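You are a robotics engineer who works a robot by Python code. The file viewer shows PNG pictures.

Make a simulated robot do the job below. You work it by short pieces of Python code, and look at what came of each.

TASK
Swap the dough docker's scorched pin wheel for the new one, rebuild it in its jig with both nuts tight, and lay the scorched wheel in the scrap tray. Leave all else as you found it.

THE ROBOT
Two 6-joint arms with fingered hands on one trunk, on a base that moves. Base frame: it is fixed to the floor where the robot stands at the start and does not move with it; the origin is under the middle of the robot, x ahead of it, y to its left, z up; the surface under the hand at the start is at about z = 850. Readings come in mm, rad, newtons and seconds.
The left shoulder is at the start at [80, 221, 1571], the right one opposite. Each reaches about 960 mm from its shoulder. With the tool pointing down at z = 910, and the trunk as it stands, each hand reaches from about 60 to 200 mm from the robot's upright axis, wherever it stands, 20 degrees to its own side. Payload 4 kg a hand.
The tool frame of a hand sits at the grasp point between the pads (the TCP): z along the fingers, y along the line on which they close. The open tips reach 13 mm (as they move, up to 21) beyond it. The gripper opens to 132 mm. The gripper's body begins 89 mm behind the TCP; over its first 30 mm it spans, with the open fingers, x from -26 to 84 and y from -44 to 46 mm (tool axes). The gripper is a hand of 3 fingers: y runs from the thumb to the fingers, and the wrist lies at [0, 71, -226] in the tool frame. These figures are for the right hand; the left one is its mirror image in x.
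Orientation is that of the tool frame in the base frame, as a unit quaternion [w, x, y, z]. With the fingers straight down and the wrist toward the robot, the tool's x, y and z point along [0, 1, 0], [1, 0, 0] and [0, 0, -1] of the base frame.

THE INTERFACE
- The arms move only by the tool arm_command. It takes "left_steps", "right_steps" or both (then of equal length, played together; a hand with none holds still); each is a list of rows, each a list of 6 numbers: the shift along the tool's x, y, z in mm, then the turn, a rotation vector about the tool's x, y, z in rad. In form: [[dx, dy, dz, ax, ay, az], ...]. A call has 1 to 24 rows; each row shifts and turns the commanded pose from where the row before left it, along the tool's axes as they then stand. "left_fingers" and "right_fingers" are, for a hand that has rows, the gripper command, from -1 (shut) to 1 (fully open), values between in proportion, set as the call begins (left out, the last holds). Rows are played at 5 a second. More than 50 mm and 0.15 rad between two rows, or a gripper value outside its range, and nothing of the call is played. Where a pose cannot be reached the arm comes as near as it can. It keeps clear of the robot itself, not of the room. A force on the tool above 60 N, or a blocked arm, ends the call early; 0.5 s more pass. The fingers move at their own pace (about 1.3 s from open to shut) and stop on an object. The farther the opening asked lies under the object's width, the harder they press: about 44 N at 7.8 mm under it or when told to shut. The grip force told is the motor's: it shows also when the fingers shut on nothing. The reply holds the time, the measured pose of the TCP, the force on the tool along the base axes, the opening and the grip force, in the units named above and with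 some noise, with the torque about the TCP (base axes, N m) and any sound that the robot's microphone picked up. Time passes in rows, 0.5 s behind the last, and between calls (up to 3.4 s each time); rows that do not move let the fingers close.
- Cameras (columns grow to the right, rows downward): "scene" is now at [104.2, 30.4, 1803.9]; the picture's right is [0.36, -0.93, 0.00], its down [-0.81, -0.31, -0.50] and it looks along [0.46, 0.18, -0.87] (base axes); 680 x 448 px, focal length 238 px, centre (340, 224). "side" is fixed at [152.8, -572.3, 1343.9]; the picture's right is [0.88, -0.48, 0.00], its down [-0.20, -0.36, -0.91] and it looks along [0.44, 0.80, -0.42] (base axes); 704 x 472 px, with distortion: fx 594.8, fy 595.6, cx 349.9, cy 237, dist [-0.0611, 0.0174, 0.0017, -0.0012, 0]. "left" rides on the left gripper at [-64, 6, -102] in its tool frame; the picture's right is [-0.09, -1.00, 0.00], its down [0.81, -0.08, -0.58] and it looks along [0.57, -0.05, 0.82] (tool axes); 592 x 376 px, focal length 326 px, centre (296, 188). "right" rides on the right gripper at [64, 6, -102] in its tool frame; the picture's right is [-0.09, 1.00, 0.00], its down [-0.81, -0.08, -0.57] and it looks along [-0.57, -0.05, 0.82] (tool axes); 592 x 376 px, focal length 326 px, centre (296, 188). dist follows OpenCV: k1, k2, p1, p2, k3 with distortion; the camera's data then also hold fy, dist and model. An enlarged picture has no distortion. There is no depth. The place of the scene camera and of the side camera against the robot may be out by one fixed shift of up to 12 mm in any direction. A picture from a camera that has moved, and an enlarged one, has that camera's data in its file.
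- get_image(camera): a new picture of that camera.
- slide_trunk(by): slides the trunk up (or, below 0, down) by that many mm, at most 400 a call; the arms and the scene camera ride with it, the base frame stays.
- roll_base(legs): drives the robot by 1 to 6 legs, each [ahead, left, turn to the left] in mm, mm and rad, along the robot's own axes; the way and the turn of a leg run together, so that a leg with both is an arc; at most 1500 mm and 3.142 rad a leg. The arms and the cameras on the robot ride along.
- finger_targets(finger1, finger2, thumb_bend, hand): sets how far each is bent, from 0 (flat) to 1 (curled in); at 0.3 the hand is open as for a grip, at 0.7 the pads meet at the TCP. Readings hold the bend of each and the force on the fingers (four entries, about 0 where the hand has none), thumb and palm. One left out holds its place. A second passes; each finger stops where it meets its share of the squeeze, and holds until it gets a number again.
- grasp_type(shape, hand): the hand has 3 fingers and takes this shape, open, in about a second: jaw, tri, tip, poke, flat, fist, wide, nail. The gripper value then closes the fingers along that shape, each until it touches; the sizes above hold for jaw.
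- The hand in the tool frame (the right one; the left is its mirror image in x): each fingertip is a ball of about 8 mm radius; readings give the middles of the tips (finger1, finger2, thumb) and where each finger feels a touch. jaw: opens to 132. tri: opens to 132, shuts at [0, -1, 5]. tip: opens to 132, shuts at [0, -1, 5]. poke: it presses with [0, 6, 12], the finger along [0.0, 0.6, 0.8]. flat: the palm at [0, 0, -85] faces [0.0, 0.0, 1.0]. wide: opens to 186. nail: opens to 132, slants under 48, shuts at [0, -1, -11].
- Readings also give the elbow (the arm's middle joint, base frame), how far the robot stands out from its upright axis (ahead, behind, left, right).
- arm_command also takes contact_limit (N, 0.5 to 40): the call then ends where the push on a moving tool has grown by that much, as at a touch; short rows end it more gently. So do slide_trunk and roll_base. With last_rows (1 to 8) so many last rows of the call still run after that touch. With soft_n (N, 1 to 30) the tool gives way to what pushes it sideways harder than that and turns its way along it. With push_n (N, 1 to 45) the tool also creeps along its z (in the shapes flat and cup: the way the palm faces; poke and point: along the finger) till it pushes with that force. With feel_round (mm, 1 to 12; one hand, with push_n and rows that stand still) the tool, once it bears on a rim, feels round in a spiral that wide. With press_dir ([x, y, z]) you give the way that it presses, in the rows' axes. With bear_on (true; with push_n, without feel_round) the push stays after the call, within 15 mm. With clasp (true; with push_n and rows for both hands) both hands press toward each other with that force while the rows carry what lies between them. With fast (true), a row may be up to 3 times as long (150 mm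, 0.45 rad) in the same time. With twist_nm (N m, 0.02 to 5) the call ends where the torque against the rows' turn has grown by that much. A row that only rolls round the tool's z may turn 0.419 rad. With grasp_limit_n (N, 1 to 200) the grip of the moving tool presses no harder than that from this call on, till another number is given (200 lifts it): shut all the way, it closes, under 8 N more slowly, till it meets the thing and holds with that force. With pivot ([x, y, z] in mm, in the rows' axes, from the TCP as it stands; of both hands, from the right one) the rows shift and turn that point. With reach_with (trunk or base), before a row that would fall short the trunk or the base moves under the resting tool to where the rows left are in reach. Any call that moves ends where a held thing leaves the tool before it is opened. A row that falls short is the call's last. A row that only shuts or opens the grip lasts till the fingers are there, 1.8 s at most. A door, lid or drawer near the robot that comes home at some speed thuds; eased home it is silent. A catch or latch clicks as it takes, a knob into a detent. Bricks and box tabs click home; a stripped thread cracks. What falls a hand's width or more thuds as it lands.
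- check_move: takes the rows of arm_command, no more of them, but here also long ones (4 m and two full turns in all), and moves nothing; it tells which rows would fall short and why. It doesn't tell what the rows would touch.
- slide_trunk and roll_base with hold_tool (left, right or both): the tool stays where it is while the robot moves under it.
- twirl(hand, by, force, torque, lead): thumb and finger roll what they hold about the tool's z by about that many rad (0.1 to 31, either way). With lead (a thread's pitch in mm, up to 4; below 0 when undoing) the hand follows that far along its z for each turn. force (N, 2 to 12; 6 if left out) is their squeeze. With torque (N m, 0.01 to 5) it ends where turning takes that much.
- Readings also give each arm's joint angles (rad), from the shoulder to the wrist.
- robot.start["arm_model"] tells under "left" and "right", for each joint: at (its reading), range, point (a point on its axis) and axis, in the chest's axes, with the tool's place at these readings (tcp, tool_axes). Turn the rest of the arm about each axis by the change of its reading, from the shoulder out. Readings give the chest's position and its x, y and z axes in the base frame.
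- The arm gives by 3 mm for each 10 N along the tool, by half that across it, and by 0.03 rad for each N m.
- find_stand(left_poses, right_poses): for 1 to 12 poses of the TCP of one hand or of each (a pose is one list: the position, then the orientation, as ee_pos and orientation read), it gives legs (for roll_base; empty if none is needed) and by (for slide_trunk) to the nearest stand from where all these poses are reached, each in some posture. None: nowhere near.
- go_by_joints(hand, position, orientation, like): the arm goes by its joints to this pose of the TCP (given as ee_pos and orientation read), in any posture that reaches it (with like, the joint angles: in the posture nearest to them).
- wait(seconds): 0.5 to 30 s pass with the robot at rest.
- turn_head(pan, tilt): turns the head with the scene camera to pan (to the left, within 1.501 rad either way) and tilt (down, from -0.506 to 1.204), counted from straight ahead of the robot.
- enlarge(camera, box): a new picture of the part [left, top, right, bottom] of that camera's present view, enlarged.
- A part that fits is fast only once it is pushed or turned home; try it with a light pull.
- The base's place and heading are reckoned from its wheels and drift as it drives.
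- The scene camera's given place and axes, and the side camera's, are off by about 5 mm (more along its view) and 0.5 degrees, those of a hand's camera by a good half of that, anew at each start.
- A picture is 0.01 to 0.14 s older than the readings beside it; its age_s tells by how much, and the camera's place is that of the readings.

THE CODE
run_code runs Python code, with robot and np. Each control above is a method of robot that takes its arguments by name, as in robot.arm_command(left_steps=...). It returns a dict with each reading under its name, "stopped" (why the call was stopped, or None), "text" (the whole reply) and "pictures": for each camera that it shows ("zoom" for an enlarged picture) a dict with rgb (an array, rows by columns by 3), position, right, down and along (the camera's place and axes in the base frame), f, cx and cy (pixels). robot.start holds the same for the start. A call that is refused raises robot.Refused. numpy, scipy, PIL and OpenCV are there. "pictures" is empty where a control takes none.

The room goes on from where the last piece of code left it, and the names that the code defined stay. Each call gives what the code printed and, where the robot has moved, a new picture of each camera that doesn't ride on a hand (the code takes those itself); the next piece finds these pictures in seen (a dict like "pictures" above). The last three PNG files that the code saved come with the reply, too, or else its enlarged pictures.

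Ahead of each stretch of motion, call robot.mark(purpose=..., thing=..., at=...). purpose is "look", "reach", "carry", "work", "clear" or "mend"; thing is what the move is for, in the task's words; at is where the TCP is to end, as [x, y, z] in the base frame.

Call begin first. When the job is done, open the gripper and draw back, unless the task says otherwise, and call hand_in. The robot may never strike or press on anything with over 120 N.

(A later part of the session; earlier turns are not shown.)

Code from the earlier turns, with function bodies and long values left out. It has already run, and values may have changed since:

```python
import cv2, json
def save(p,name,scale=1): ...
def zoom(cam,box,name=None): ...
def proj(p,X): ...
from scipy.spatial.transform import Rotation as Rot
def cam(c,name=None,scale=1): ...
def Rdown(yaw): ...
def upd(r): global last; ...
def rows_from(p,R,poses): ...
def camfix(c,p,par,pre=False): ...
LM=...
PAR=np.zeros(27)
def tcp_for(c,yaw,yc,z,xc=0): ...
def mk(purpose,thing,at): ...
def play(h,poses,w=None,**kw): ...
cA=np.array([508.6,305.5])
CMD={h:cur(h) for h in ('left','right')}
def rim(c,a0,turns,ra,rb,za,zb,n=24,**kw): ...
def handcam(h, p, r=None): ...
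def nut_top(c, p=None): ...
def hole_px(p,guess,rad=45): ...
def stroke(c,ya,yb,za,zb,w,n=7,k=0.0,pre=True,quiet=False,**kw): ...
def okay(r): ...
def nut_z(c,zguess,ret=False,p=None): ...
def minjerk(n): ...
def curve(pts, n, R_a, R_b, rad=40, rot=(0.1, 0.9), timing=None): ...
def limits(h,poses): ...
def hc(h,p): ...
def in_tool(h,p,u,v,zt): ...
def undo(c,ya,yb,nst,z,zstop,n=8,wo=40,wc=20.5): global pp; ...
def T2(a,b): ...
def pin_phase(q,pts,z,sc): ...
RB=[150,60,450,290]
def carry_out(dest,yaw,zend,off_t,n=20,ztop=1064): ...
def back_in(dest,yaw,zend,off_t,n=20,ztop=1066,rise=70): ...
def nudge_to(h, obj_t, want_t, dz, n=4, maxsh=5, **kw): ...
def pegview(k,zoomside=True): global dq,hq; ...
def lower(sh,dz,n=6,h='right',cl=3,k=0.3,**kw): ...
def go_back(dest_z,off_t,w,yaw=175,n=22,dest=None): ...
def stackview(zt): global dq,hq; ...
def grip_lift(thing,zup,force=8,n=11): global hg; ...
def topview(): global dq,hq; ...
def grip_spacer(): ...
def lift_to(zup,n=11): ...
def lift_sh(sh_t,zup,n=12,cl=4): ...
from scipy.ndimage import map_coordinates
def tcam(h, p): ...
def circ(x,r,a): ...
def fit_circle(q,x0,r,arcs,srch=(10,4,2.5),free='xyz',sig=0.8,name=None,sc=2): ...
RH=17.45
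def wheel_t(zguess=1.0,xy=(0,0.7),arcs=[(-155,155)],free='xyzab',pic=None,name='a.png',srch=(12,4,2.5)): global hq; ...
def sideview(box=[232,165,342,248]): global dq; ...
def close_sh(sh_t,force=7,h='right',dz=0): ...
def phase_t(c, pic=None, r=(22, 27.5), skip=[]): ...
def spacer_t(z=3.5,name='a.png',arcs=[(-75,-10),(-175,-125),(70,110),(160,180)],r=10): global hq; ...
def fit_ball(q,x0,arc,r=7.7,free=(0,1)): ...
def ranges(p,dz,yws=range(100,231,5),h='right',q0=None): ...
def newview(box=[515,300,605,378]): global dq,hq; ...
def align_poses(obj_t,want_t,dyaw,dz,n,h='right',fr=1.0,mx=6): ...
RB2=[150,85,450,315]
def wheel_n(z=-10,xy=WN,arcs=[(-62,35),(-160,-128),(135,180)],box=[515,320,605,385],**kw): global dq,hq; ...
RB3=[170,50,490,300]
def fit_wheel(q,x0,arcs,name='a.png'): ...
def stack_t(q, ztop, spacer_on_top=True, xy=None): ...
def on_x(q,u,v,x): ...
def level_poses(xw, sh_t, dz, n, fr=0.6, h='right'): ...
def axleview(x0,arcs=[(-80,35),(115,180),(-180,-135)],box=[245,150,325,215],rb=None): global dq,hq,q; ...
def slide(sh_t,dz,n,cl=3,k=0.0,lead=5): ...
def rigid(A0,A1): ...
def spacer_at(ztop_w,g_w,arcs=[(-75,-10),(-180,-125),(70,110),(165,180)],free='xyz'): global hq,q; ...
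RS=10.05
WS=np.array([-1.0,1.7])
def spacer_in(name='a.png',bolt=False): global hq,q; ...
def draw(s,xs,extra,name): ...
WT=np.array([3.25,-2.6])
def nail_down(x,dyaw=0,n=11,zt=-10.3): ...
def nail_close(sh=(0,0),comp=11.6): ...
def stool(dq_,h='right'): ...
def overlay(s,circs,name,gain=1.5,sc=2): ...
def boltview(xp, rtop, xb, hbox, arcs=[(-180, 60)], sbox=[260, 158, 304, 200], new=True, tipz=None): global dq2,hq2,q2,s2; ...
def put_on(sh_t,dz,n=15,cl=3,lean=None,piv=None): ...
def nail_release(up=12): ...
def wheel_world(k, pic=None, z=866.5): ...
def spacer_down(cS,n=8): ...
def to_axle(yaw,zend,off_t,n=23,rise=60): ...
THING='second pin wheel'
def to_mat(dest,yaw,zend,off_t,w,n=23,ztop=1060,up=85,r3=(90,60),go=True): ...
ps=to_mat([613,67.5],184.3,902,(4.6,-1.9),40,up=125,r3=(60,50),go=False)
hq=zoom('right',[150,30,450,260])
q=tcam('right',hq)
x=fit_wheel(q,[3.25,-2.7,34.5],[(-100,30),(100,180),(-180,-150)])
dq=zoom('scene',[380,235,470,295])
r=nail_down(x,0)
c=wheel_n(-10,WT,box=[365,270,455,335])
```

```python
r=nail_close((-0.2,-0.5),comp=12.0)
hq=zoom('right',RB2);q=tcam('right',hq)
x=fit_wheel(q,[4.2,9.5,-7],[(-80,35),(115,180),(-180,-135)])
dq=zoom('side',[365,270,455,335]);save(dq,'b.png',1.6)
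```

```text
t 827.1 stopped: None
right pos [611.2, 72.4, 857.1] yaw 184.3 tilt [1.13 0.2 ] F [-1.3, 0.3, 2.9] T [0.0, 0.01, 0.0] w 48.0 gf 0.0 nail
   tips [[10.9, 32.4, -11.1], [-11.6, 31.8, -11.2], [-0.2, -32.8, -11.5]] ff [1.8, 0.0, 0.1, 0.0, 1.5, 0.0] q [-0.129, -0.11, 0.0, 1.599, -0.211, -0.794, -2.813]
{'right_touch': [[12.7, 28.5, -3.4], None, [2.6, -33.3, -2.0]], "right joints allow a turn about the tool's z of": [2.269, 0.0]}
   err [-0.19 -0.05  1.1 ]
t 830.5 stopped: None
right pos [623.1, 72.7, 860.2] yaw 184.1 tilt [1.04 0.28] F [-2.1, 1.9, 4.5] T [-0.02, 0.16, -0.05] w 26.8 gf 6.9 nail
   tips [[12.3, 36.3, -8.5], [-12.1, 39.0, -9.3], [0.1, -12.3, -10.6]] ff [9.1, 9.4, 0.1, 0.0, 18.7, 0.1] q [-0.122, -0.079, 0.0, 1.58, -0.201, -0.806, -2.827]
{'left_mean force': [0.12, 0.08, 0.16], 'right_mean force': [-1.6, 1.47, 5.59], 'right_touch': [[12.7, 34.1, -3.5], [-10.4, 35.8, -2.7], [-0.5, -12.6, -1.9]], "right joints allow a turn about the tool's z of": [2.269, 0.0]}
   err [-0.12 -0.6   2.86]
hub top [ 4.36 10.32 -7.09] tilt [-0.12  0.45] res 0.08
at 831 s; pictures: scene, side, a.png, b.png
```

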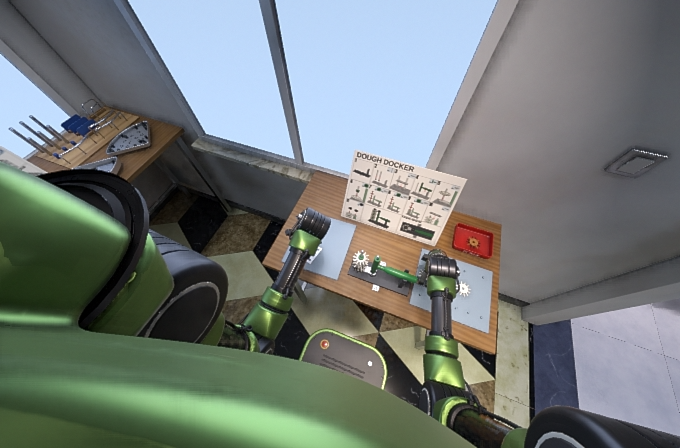

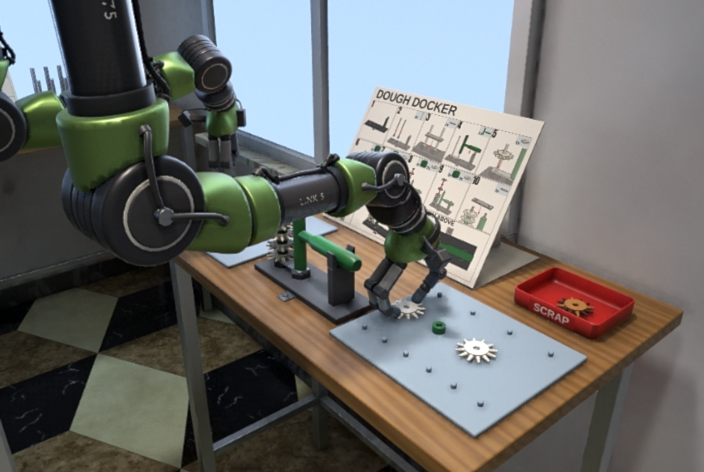

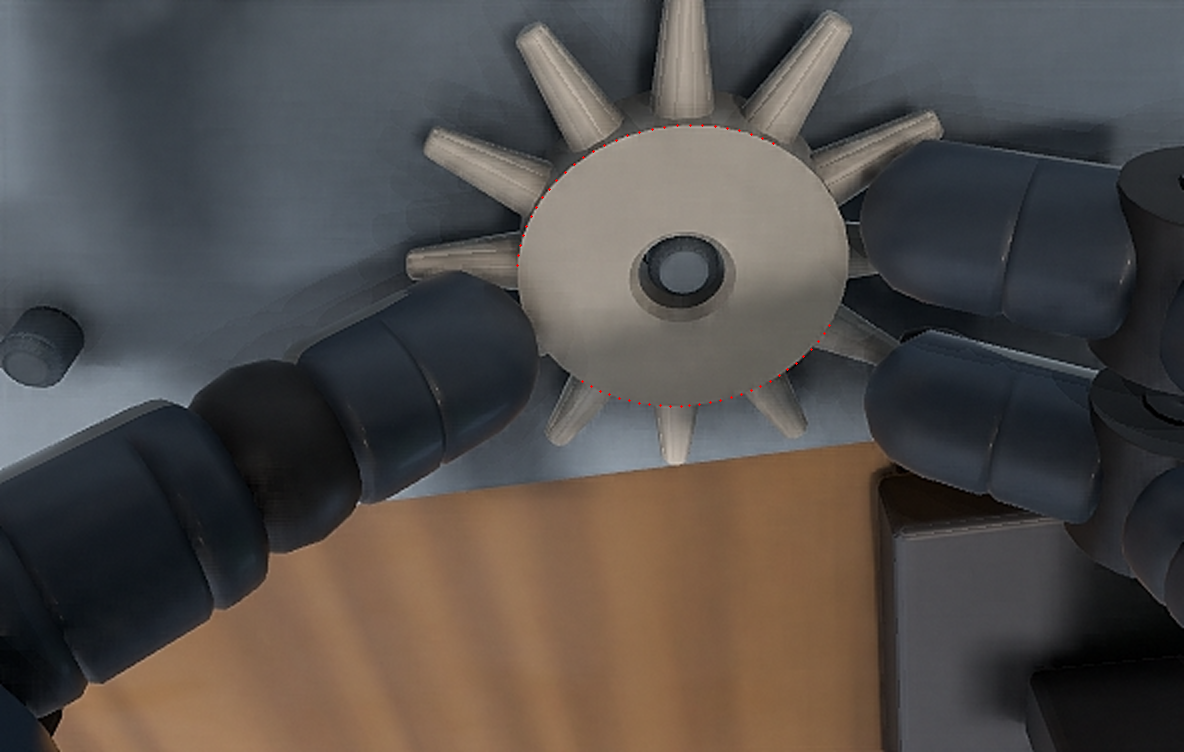

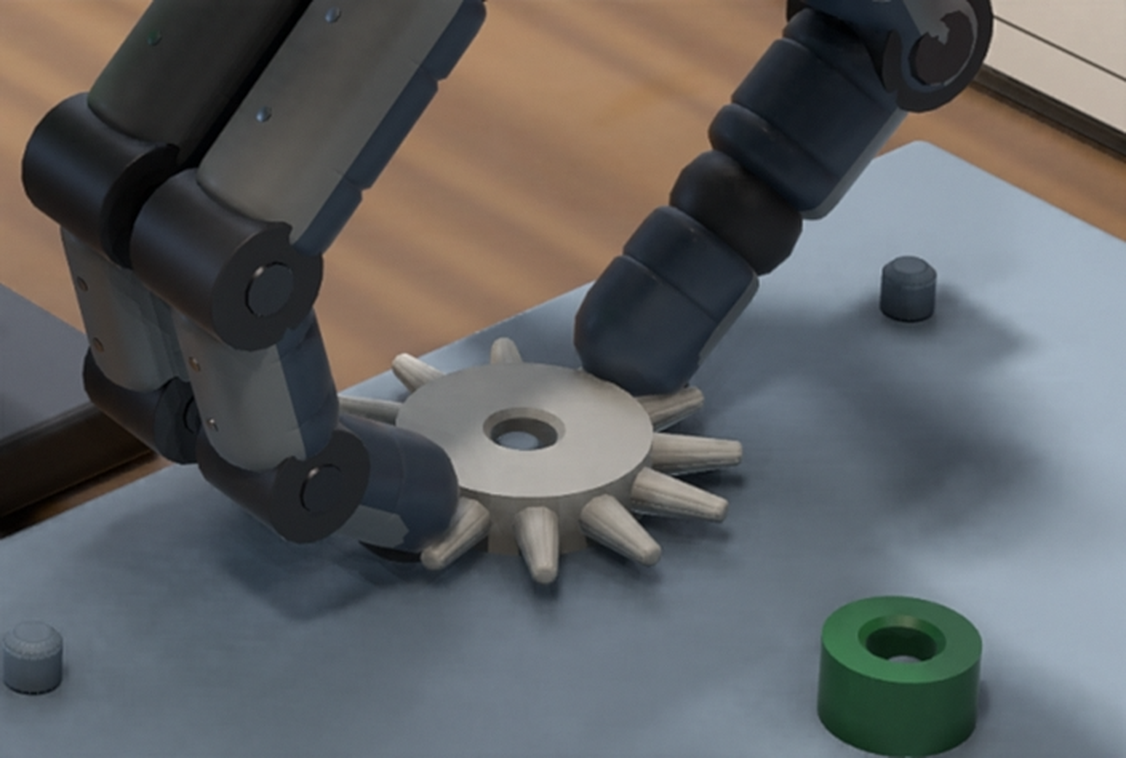

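```python
off=(x[0]+0.4,x[1]+1.5)
mk('carry',THING,tcp_for(cA,175,off[1],1032,xc=off[0]))
r=to_axle(175,1032,off,rise=130)
x=axleview([4.4,10.2,-6.5])
tip=boltview(x,RH,4.3,[285,125,365,195],arcs=[(-100,60),(130,180),(-180,-130)])
```

```text
(np.float64(31.6), np.float64(0.017), np.float64(0.15), np.float64(0.0))
t 836.4 stopped: None
right pos [518.3, 309.5, 1031.2] yaw 175.2 tilt [ 0.08 -0.08] F [-0.6, 0.4, 0.2] T [-0.02, 0.03, 0.02] w 27.0 gf 6.9 nail
   tips [[11.5, 35.7, -9.9], [-11.9, 37.8, -9.1], [0.1, -12.3, -10.6]] ff [11.4, 8.9, 0.0, 0.1, 27.8, 0.1] q [-0.81, 0.14, 0.0, 1.834, -0.602, -1.587, -2.201]
{'right_touch': [[11.8, 33.9, -2.0], [-10.0, 34.9, -1.9], [-0.8, -12.9, -2.8]], "right joints allow a turn about the tool's z of": [0.698, -0.698]}
   err [-2.49  0.29 -0.8 ]
hub top [ 4.31  9.96 -6.83] tilt [0.47 0.06] res 0.06
side shift [ 0.   -0.76  0.79] 0.47
thread foot [ 4.3   9.01 19.6 ] tip [4.32 8.99 5.7 ]
at 838 s; pictures: scene, side, a.png, b.png
```

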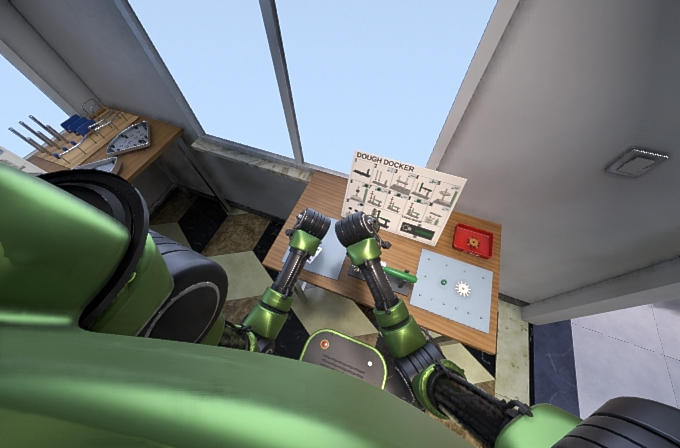

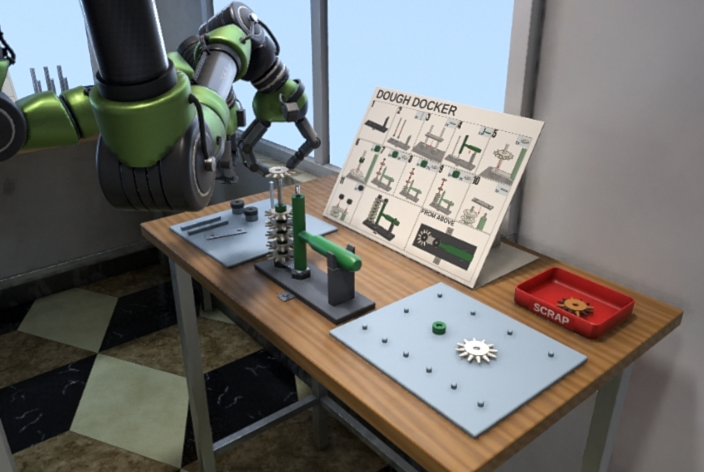

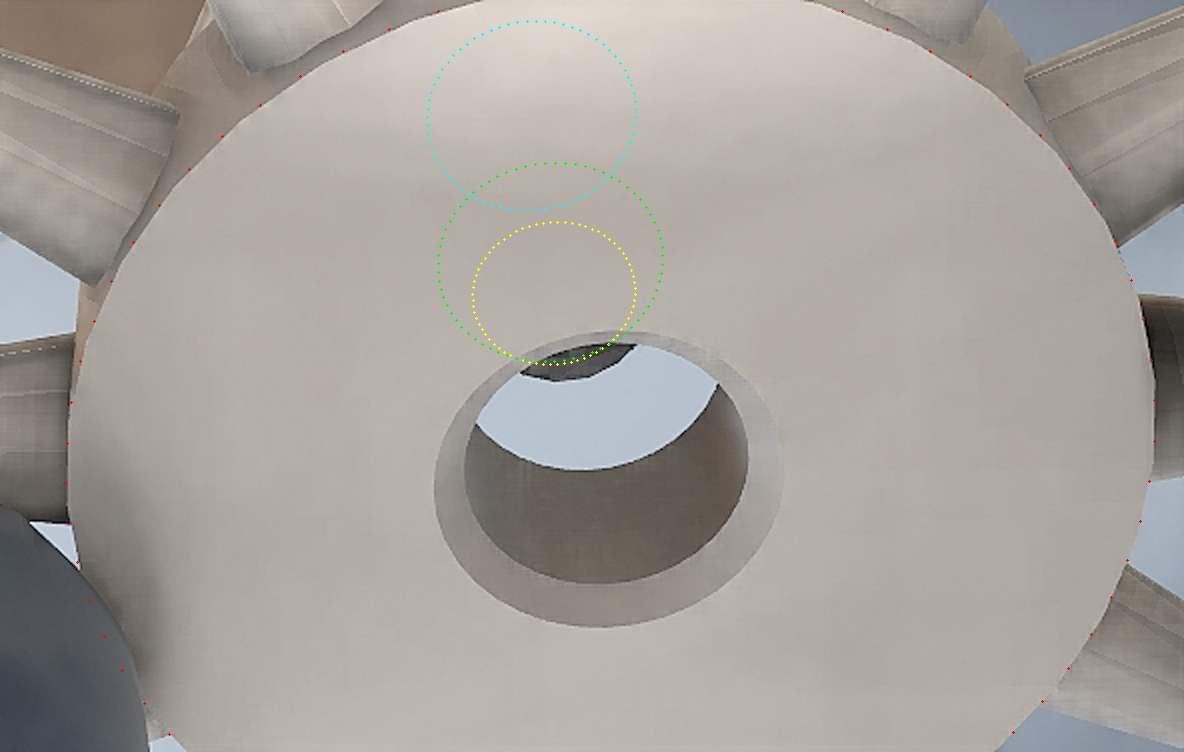

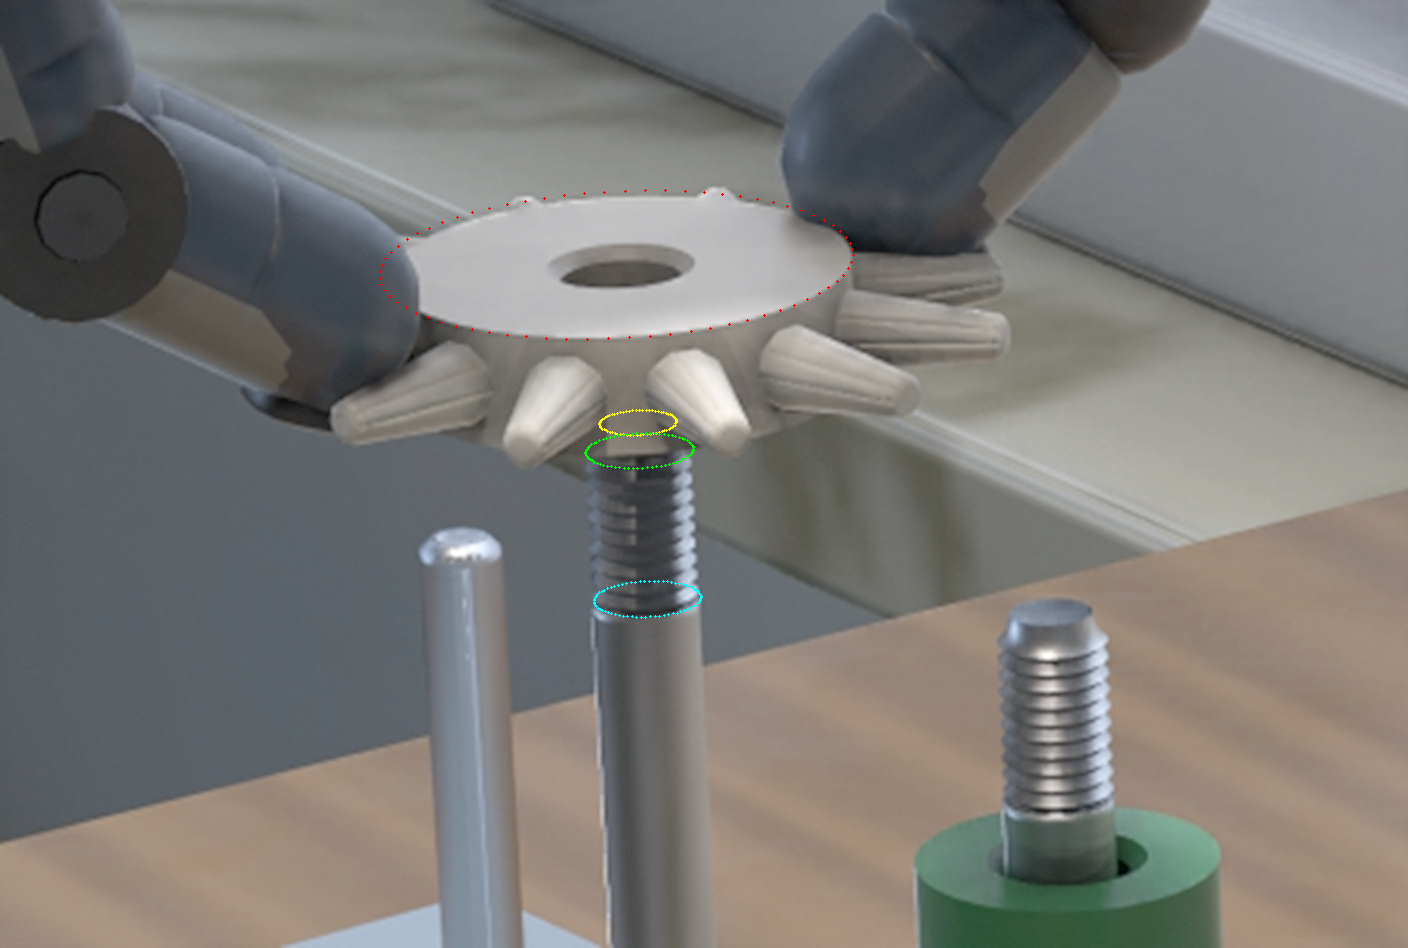

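```python
mk('carry',THING,CMD['right'][0]+[1,0,-52.7])
r=put_on((-0.3,-0.9),-52.7,n=13)
x=axleview([4.3,10,-6.8],box=[240,175,330,250])
```

```text
t 841.3 stopped: None
right pos [520.6, 310.1, 977.2] yaw 175.2 tilt [ 0.08 -0.08] F [-0.5, -0.1, 0.1] T [0.01, 0.0, 0.03] w 27.1 gf 6.8 nail
   tips [[11.5, 35.7, -9.9], [-11.9, 37.8, -9.1], [0.1, -12.3, -10.6]] ff [12.3, 9.0, 0.0, 0.0, 28.9, 0.1] q [-0.81, 0.113, 0.0, 1.709, -0.606, -1.461, -2.115]
{'right_touch': [[11.4, 33.8, -1.5], [-9.8, 34.9, -2.2], [-0.7, -13.7, -2.7]], "right joints allow a turn about the tool's z of": [0.524, -0.698]}
   err [-0.12  0.55 -1.78]
hub top [ 4.29  9.97 -6.8 ] tilt [0.5  0.08] res 0.09
at 841 s; pictures: scene, side, b.png, a.png
```

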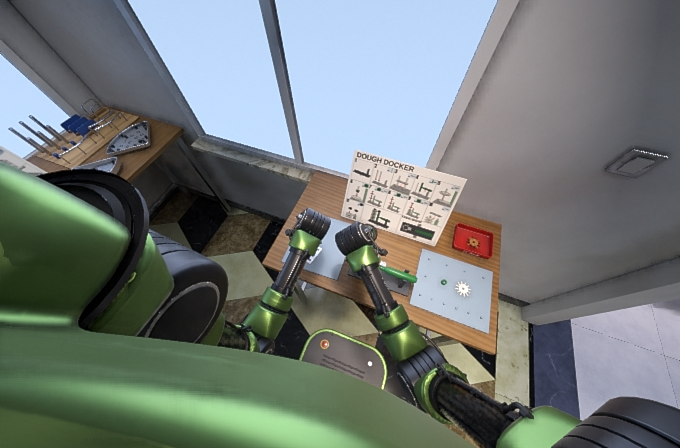

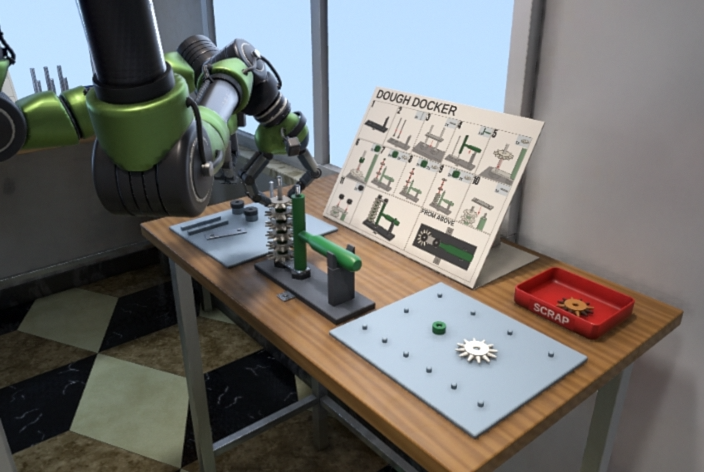

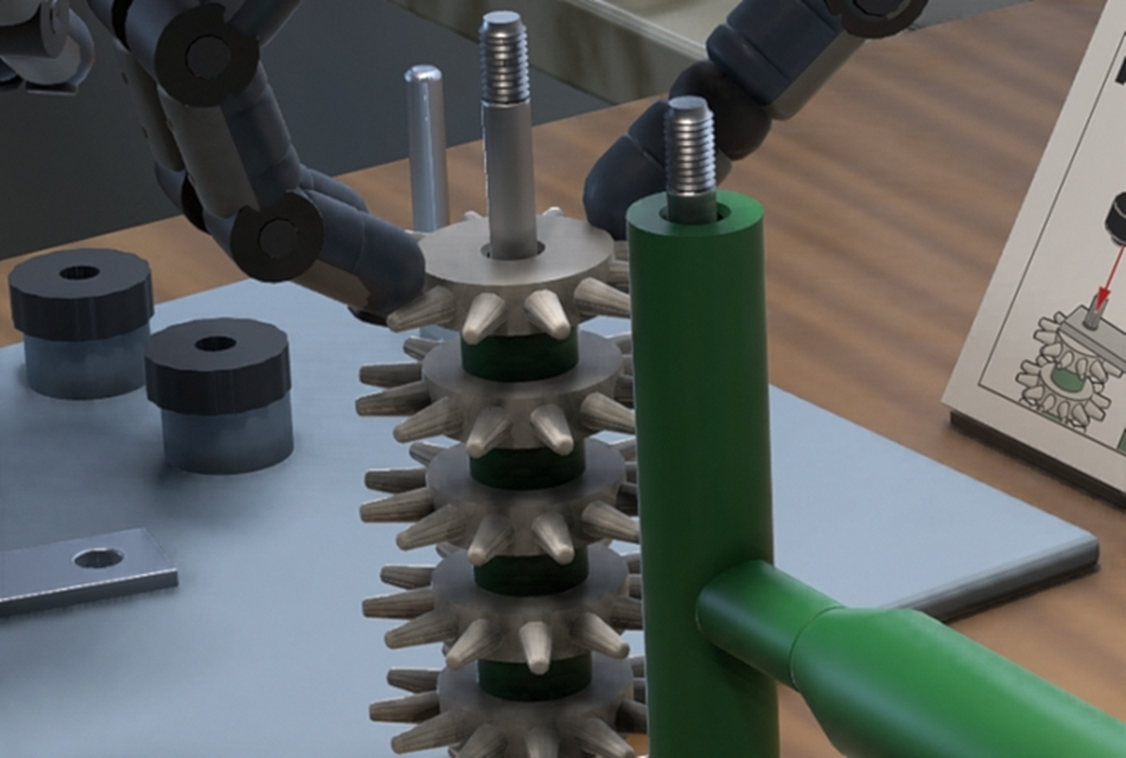

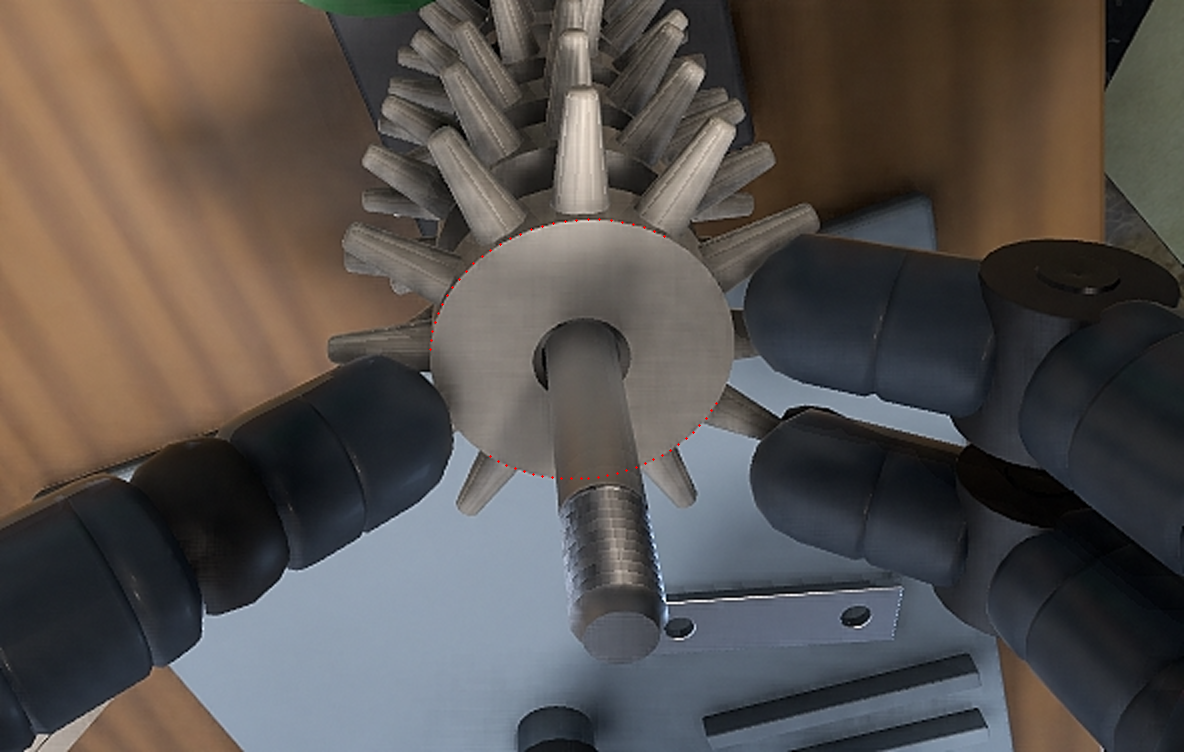

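```python
r=nail_release()
assert max(r['right_finger forces'])<0.5 and r['stopped'] is None
hq=zoom('right',RB3);save(hq,'c.png',1.5);sideview([240,175,330,250])
THING='first spacer'
r=to_mat([624.1,-1.8],160,900,(0,2.2),57)
r=upd(robot.grasp_type(shape='jaw',hand='right'))
cS=spacer_at(869.5,[624.1,-1.8],arcs=[(-180,180)])
```

```text
t 844.1 stopped: None
right pos [515.4, 310.5, 989.8] yaw 175.2 tilt [ 0.08 -0.08] F [0.5, 0.1, -0.2] T [0.0, 0.01, 0.02] w 56.9 gf 0.0 nail
   tips [[12.8, 36.6, -3.1], [-11.8, 37.0, -4.8], [-0.3, -37.4, -6.0]] ff [0.1, 0.0, 0.0, 0.0, 0.1, 0.0] q [-0.82, 0.112, 0.0, 1.745, -0.607, -1.497, -2.128]
{"right joints allow a turn about the tool's z of": [0.524, -0.698]}
   err [ 0.16  0.48 -1.18]
(np.float64(34.8), np.float64(0.036), np.float64(0.36), np.float64(0.0001))
t 849.6 stopped: None
right pos [627.9, -3.9, 898.8] yaw 160.0 tilt [ 0.07 -0.09] F [-1.2, 0.3, -0.3] T [-0.01, -0.01, -0.01] w 56.9 gf 0.1 nail
   tips [[12.8, 36.6, -3.1], [-11.8, 37.0, -4.8], [-0.3, -37.4, -6.0]] ff [0.0, 0.0, 0.1, 0.1, 0.1, 0.1] q [0.014, -0.093, 0.0, 1.71, -0.382, -1.019, -2.525]
{"right joints allow a turn about the tool's z of": [1.745, -0.349]}
   err [ 1.73 -1.35 -1.2 ]
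spacer top [-1.69  3.23 28.38] res 0.08 guess [-1.73  4.06 28.49]
at 851 s; pictures: scene, side, c.png, b.png, a.png
```

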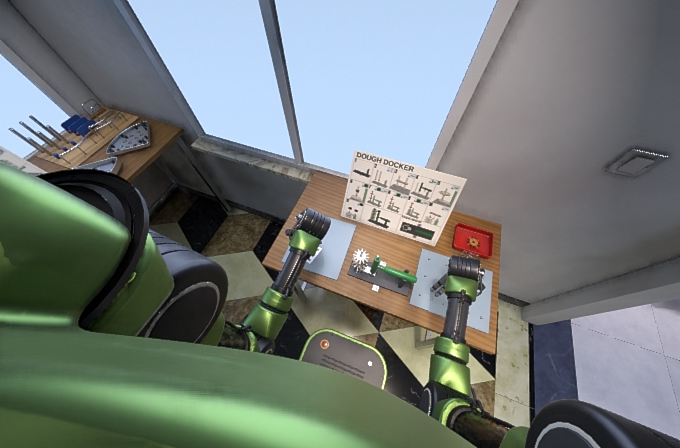

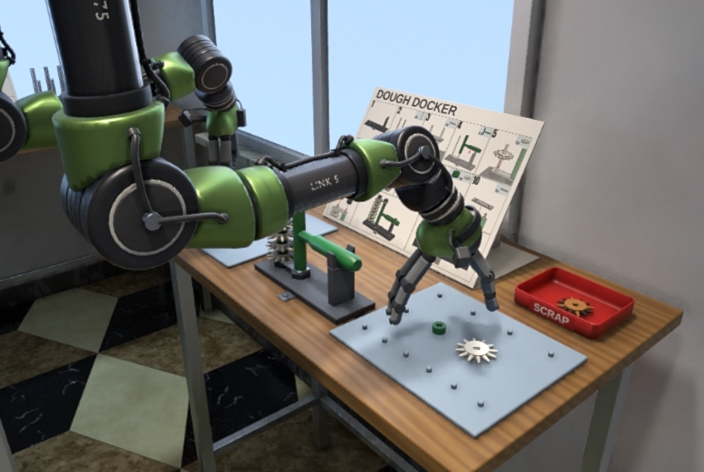

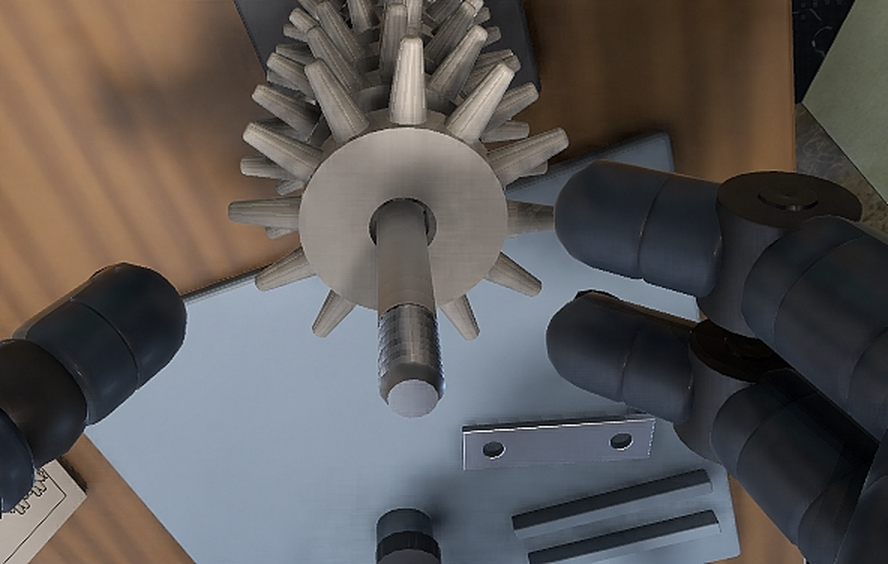

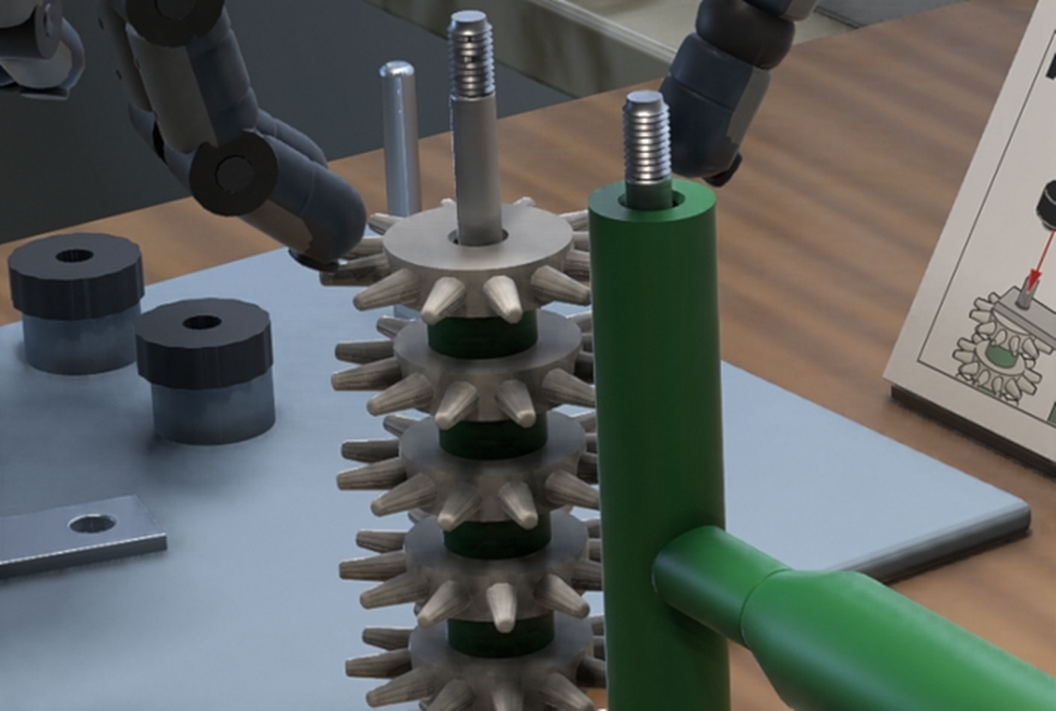

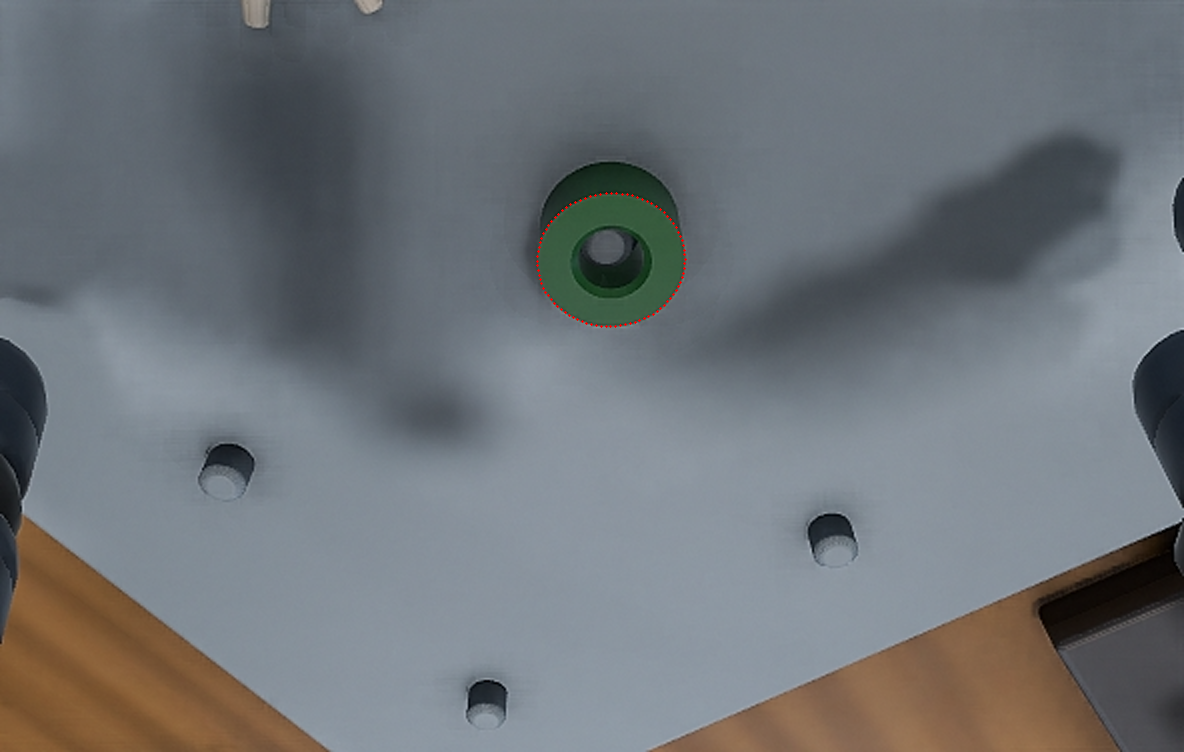

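```python
def side_phase(k,z=866.5):
    S=seen['side'];u,v=proj(dict(S,fy=595.6),LM[k]+[-8,8,12]);d_=zoom('side',[int(u-35),int(v-22),int(u+35),int(v+28)]);s_=camfix('side',d_,PAR)
    x_,e=fit_circle(s_,np.r_[LM[k][:2],z],RH,[(-180,180)],free='xy',srch=(25,12,6,3),name='c.png',sc=1);g=cv2.GaussianBlur(s_['rgb'].astype(np.float32),(0,0),1.0);w_=g[...,0]-g[...,2]*0.9
    ph=np.arange(0,30,0.25);sc=[]
    for p_ in ph:
        an=np.radians(p_+np.arange(0,360,30));s=0
        for rr in (24,26,28):
            P=proj(s_,np.c_[x_[0]+rr*np.cos(an),x_[1]+rr*np.sin(an),np.full(12,z-4.2)]);s+=map_coordinates(w_,[P[:,1]-.5,P[:,0]-.5],order=1,mode='nearest').sum()
        sc.append(s)
    sc=np.array(sc);a_=np.degrees(np.angle((sc*np.exp(12j*np.radians(ph))).sum()))/12%30;print(x_[:3],e,'pins along',a_);return x_[:3],a_
W7w=side_phase('w3')
r=spacer_down(cS)
c=spacer_at(869.5,[624.1,-1.8],arcs=[(-180,180)])
assert r['stopped'] is None and np.linalg.norm(c[:2]-WS)<1.6 and abs(c[2]-2.9)<1.2
grip_spacer();xs=spacer_in()
off=(xs[0]+0.0,xs[1]+2.0)
mk('carry',THING,tcp_for(cA,168,off[1],1045,xc=off[0]))
r=to_axle(168,1045,off,rise=80)
xs=spacer_in(bolt=True);xs=np.r_[xs,0,0]
hq2=zoom('right',[245,90,355,220]);dq2=zoom('side',[260,158,304,200]);q2=tcam('right',hq2)
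xt,e=fit_circle(q2,xs,RS,[(-60,-5),(-180,-125),(75,108),(160,180)],free='xyzab',srch=(5,3));print(xt,np.degrees(xt[3:]),e)
tip=boltview(xt,5.6,xt[0],None,new=False)
```

```text
[638.33 -70.   866.5 ] 0.7755781972403814 pins along 27.361875224115998
shift [-1.2   1.17  0.  ] turn 0 dz -25.479737216456705
t 856.8 stopped: None
right pos [624.9, -3.4, 874.6] yaw 160.0 tilt [ 0.07 -0.09] F [0.2, 0.6, 0.5] T [-0.04, 0.03, 0.0] w 28.5 gf 0.2 jaw
   tips [[12.1, 21.2, 5.0], [-12.5, 22.0, 5.0], [-0.1, -23.0, 3.7]] ff [0.0, 0.0, 0.1, 0.0, 0.0, 0.0] q [0.009, -0.089, 0.0, 1.635, -0.403, -0.955, -2.487]
{"right joints allow a turn about the tool's z of": [1.92, -0.349]}
   err [-0.76 -1.48  0.56]
spacer top [-0.82  1.    3.51] res 0.10 guess [-2.23  0.81  4.1 ]
t 859.0 stopped: None
right pos [625.0, -3.4, 874.6] yaw 160.0 tilt [ 0.07 -0.09] F [-0.1, 0.3, -0.1] T [-0.01, 0.0, 0.01] w 10.6 gf 6.8 jaw
   tips [[11.9, 12.1, 5.4], [-12.1, 12.5, 4.8], [0.0, -14.2, 3.7]] ff [3.0, 3.0, 0.0, 0.0, 5.9, 0.1] q [0.009, -0.089, 0.0, 1.635, -0.403, -0.955, -2.487]
{'left_mean force': [0.24, 0.03, -0.05], 'right_mean force': [0.16, -0.22, 0.14], 'right_touch': [[7.7, 7.3, 4.6], [-6.7, 8.0, 5.2], [-0.3, -8.8, 5.3]], "right joints allow a turn about the tool's z of": [1.92, -0.349]}
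   err [-0.66 -1.48  0.56]
spacer in hand [-0.02  0.51  2.7 ] [-0.34  0.45  3.2 ] res 0.19 0.14
(np.float64(32.8), np.float64(0.015), np.float64(0.28), np.float64(0.0))
t 864.6 stopped: None
right pos [510.0, 307.3, 1044.1] yaw 168.1 tilt [-0.09 -0.07] F [0.1, 0.2, -0.1] T [-0.01, -0.01, -0.01] w 10.3 gf 7.4 jaw
   tips [[11.8, 10.8, 4.4], [-12.1, 12.5, 4.8], [0.0, -14.2, 3.7]] ff [3.3, 3.2, 0.1, 0.0, 5.5, 0.0] q [-0.833, 0.154, 0.0, 1.859, -0.656, -1.696, -2.114]
{'right_touch': [[6.8, 7.1, 4.8], [-7.4, 6.9, 5.1], [0.3, -8.0, 5.8]], "right joints allow a turn about the tool's z of": [0.524, -0.873]}
   err [-1.05  2.34 -0.9 ]
spacer in hand [-0.05  0.11  2.7 ] [-0.89  0.19  4.49] res 0.16 0.14
[-0.84  0.18  3.97 -0.06  0.  ] [-3.44  0.05] 0.10109351846177381
side shift [0.   0.1  1.83] 0.31
thread foot [-0.83 -0.27 32.19] tip [-0.81 -0.25 18.29]
at 865 s; pictures: scene, side, c.png, a.png, b.png
```

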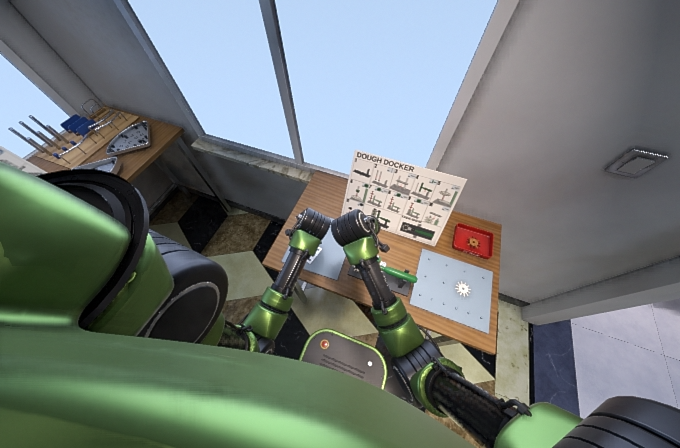

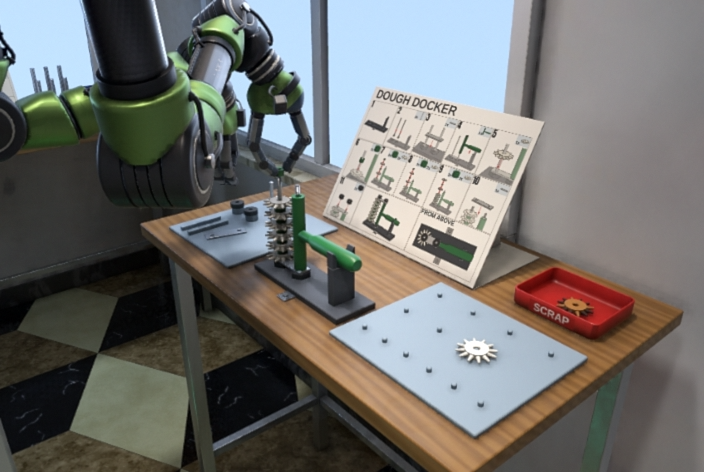

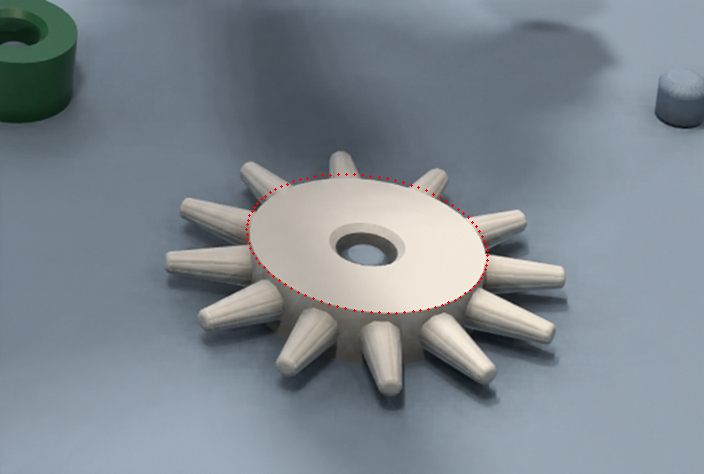

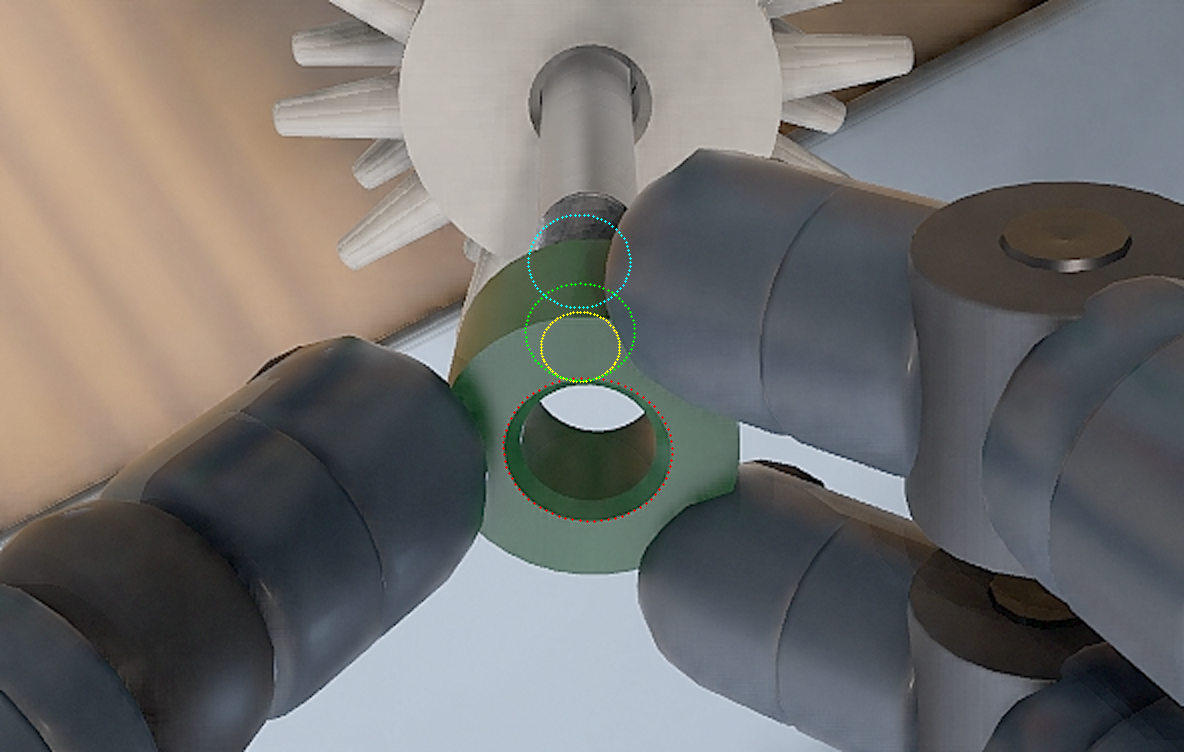

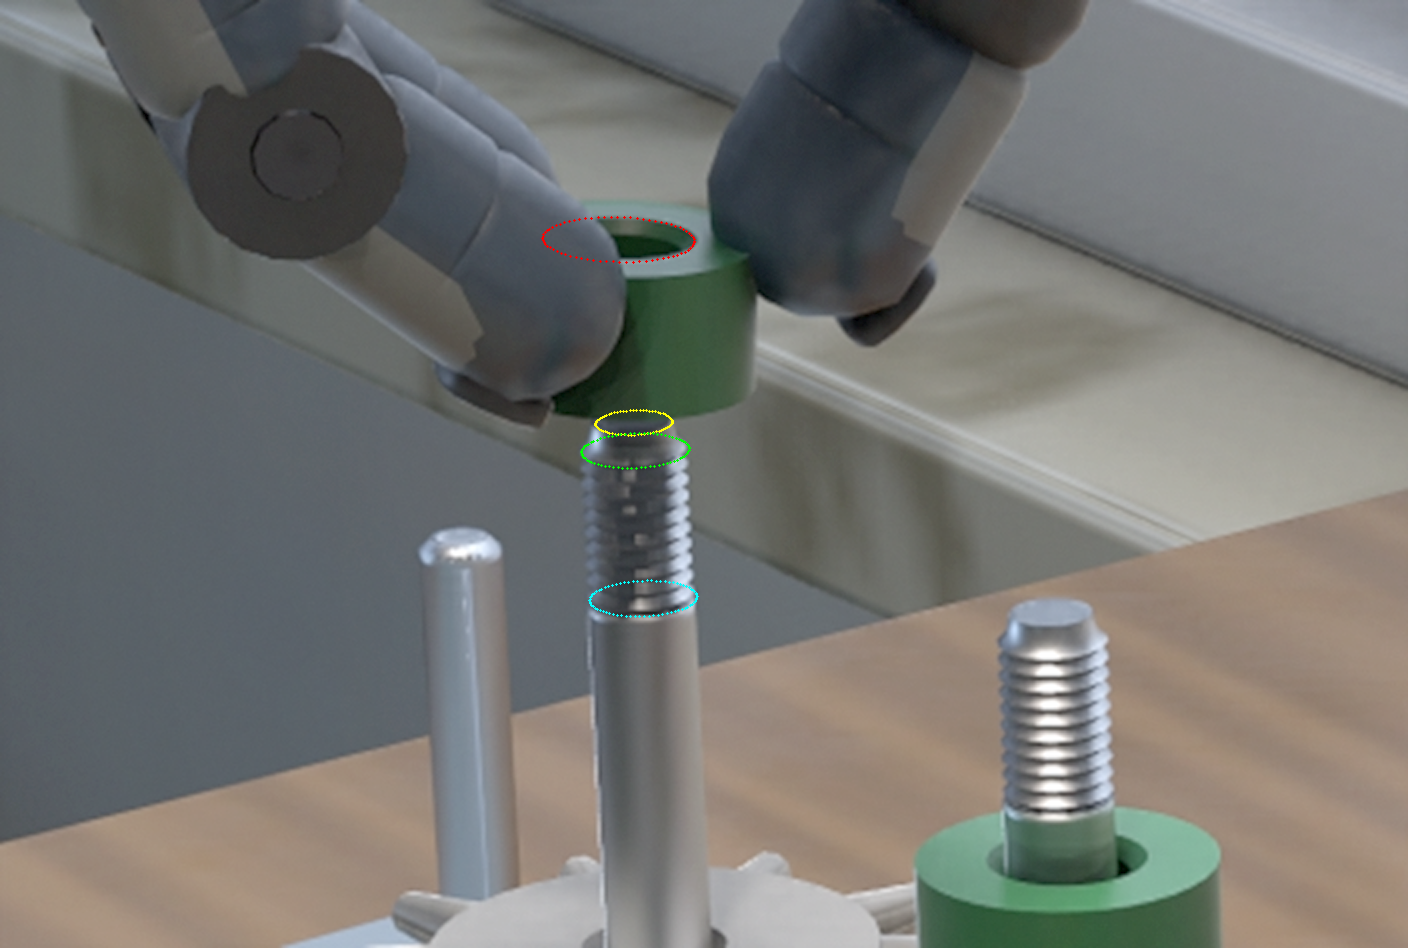

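```python
tip=boltview(xt,5.6,1.45,None,new=False)
import shutil;shutil.copy('a.png','c.png')
mid=xt[:3]+6*Rot.from_rotvec([xt[3],xt[4],0]).apply([0,0,1.]);sh=tip[:2]-mid[:2]+[-0.05,0.15];print(sh)
xl=xt.copy();xl[3:]*=0.8
gap=tip[2]-(xt[2]+11);dz=-(gap+1025.3-985.0)+1.2;print(gap,dz)
mk('carry',THING,CMD['right'][0]+[0,-2,dz])
r=put_on(sh,dz,n=12,lean=xl)
hq=zoom('right',RB);save(hq,'a.png',2);sideview([240,165,330,240])
```

```text
side shift [0.   0.1  1.83] 0.31
thread foot [ 1.45  0.14 31.39] tip [ 1.47  0.15 17.49]
[ 2.25 -0.24]
2.520372393041006 -41.620372393040995
shift [-0.23 -2.25  0.  ] lean [-0.45 -2.79 -0.  ]
t 869.0 stopped: None
right pos [510.3, 303.3, 1002.5] yaw 168.1 tilt [ 2.85 -0.79] F [0.6, 0.0, -1.3] T [0.02, 0.0, -0.02] w 10.3 gf 6.8 jaw
   tips [[11.8, 10.8, 4.4], [-12.1, 12.5, 4.8], [0.0, -14.2, 3.7]] ff [3.3, 3.1, 0.0, 0.1, 5.2, 0.0] q [-0.855, 0.108, 0.0, 1.78, -0.702, -1.592, -2.023]
{'right_touch': [[7.4, 6.6, 4.6], [-6.9, 7.1, 6.0], [-0.3, -8.2, 5.9]], "right joints allow a turn about the tool's z of": [0.524, -0.873]}
   err [ 0.39 -0.42 -0.51]
at 869 s; pictures: scene, side, c.png, a.png, b.png
```

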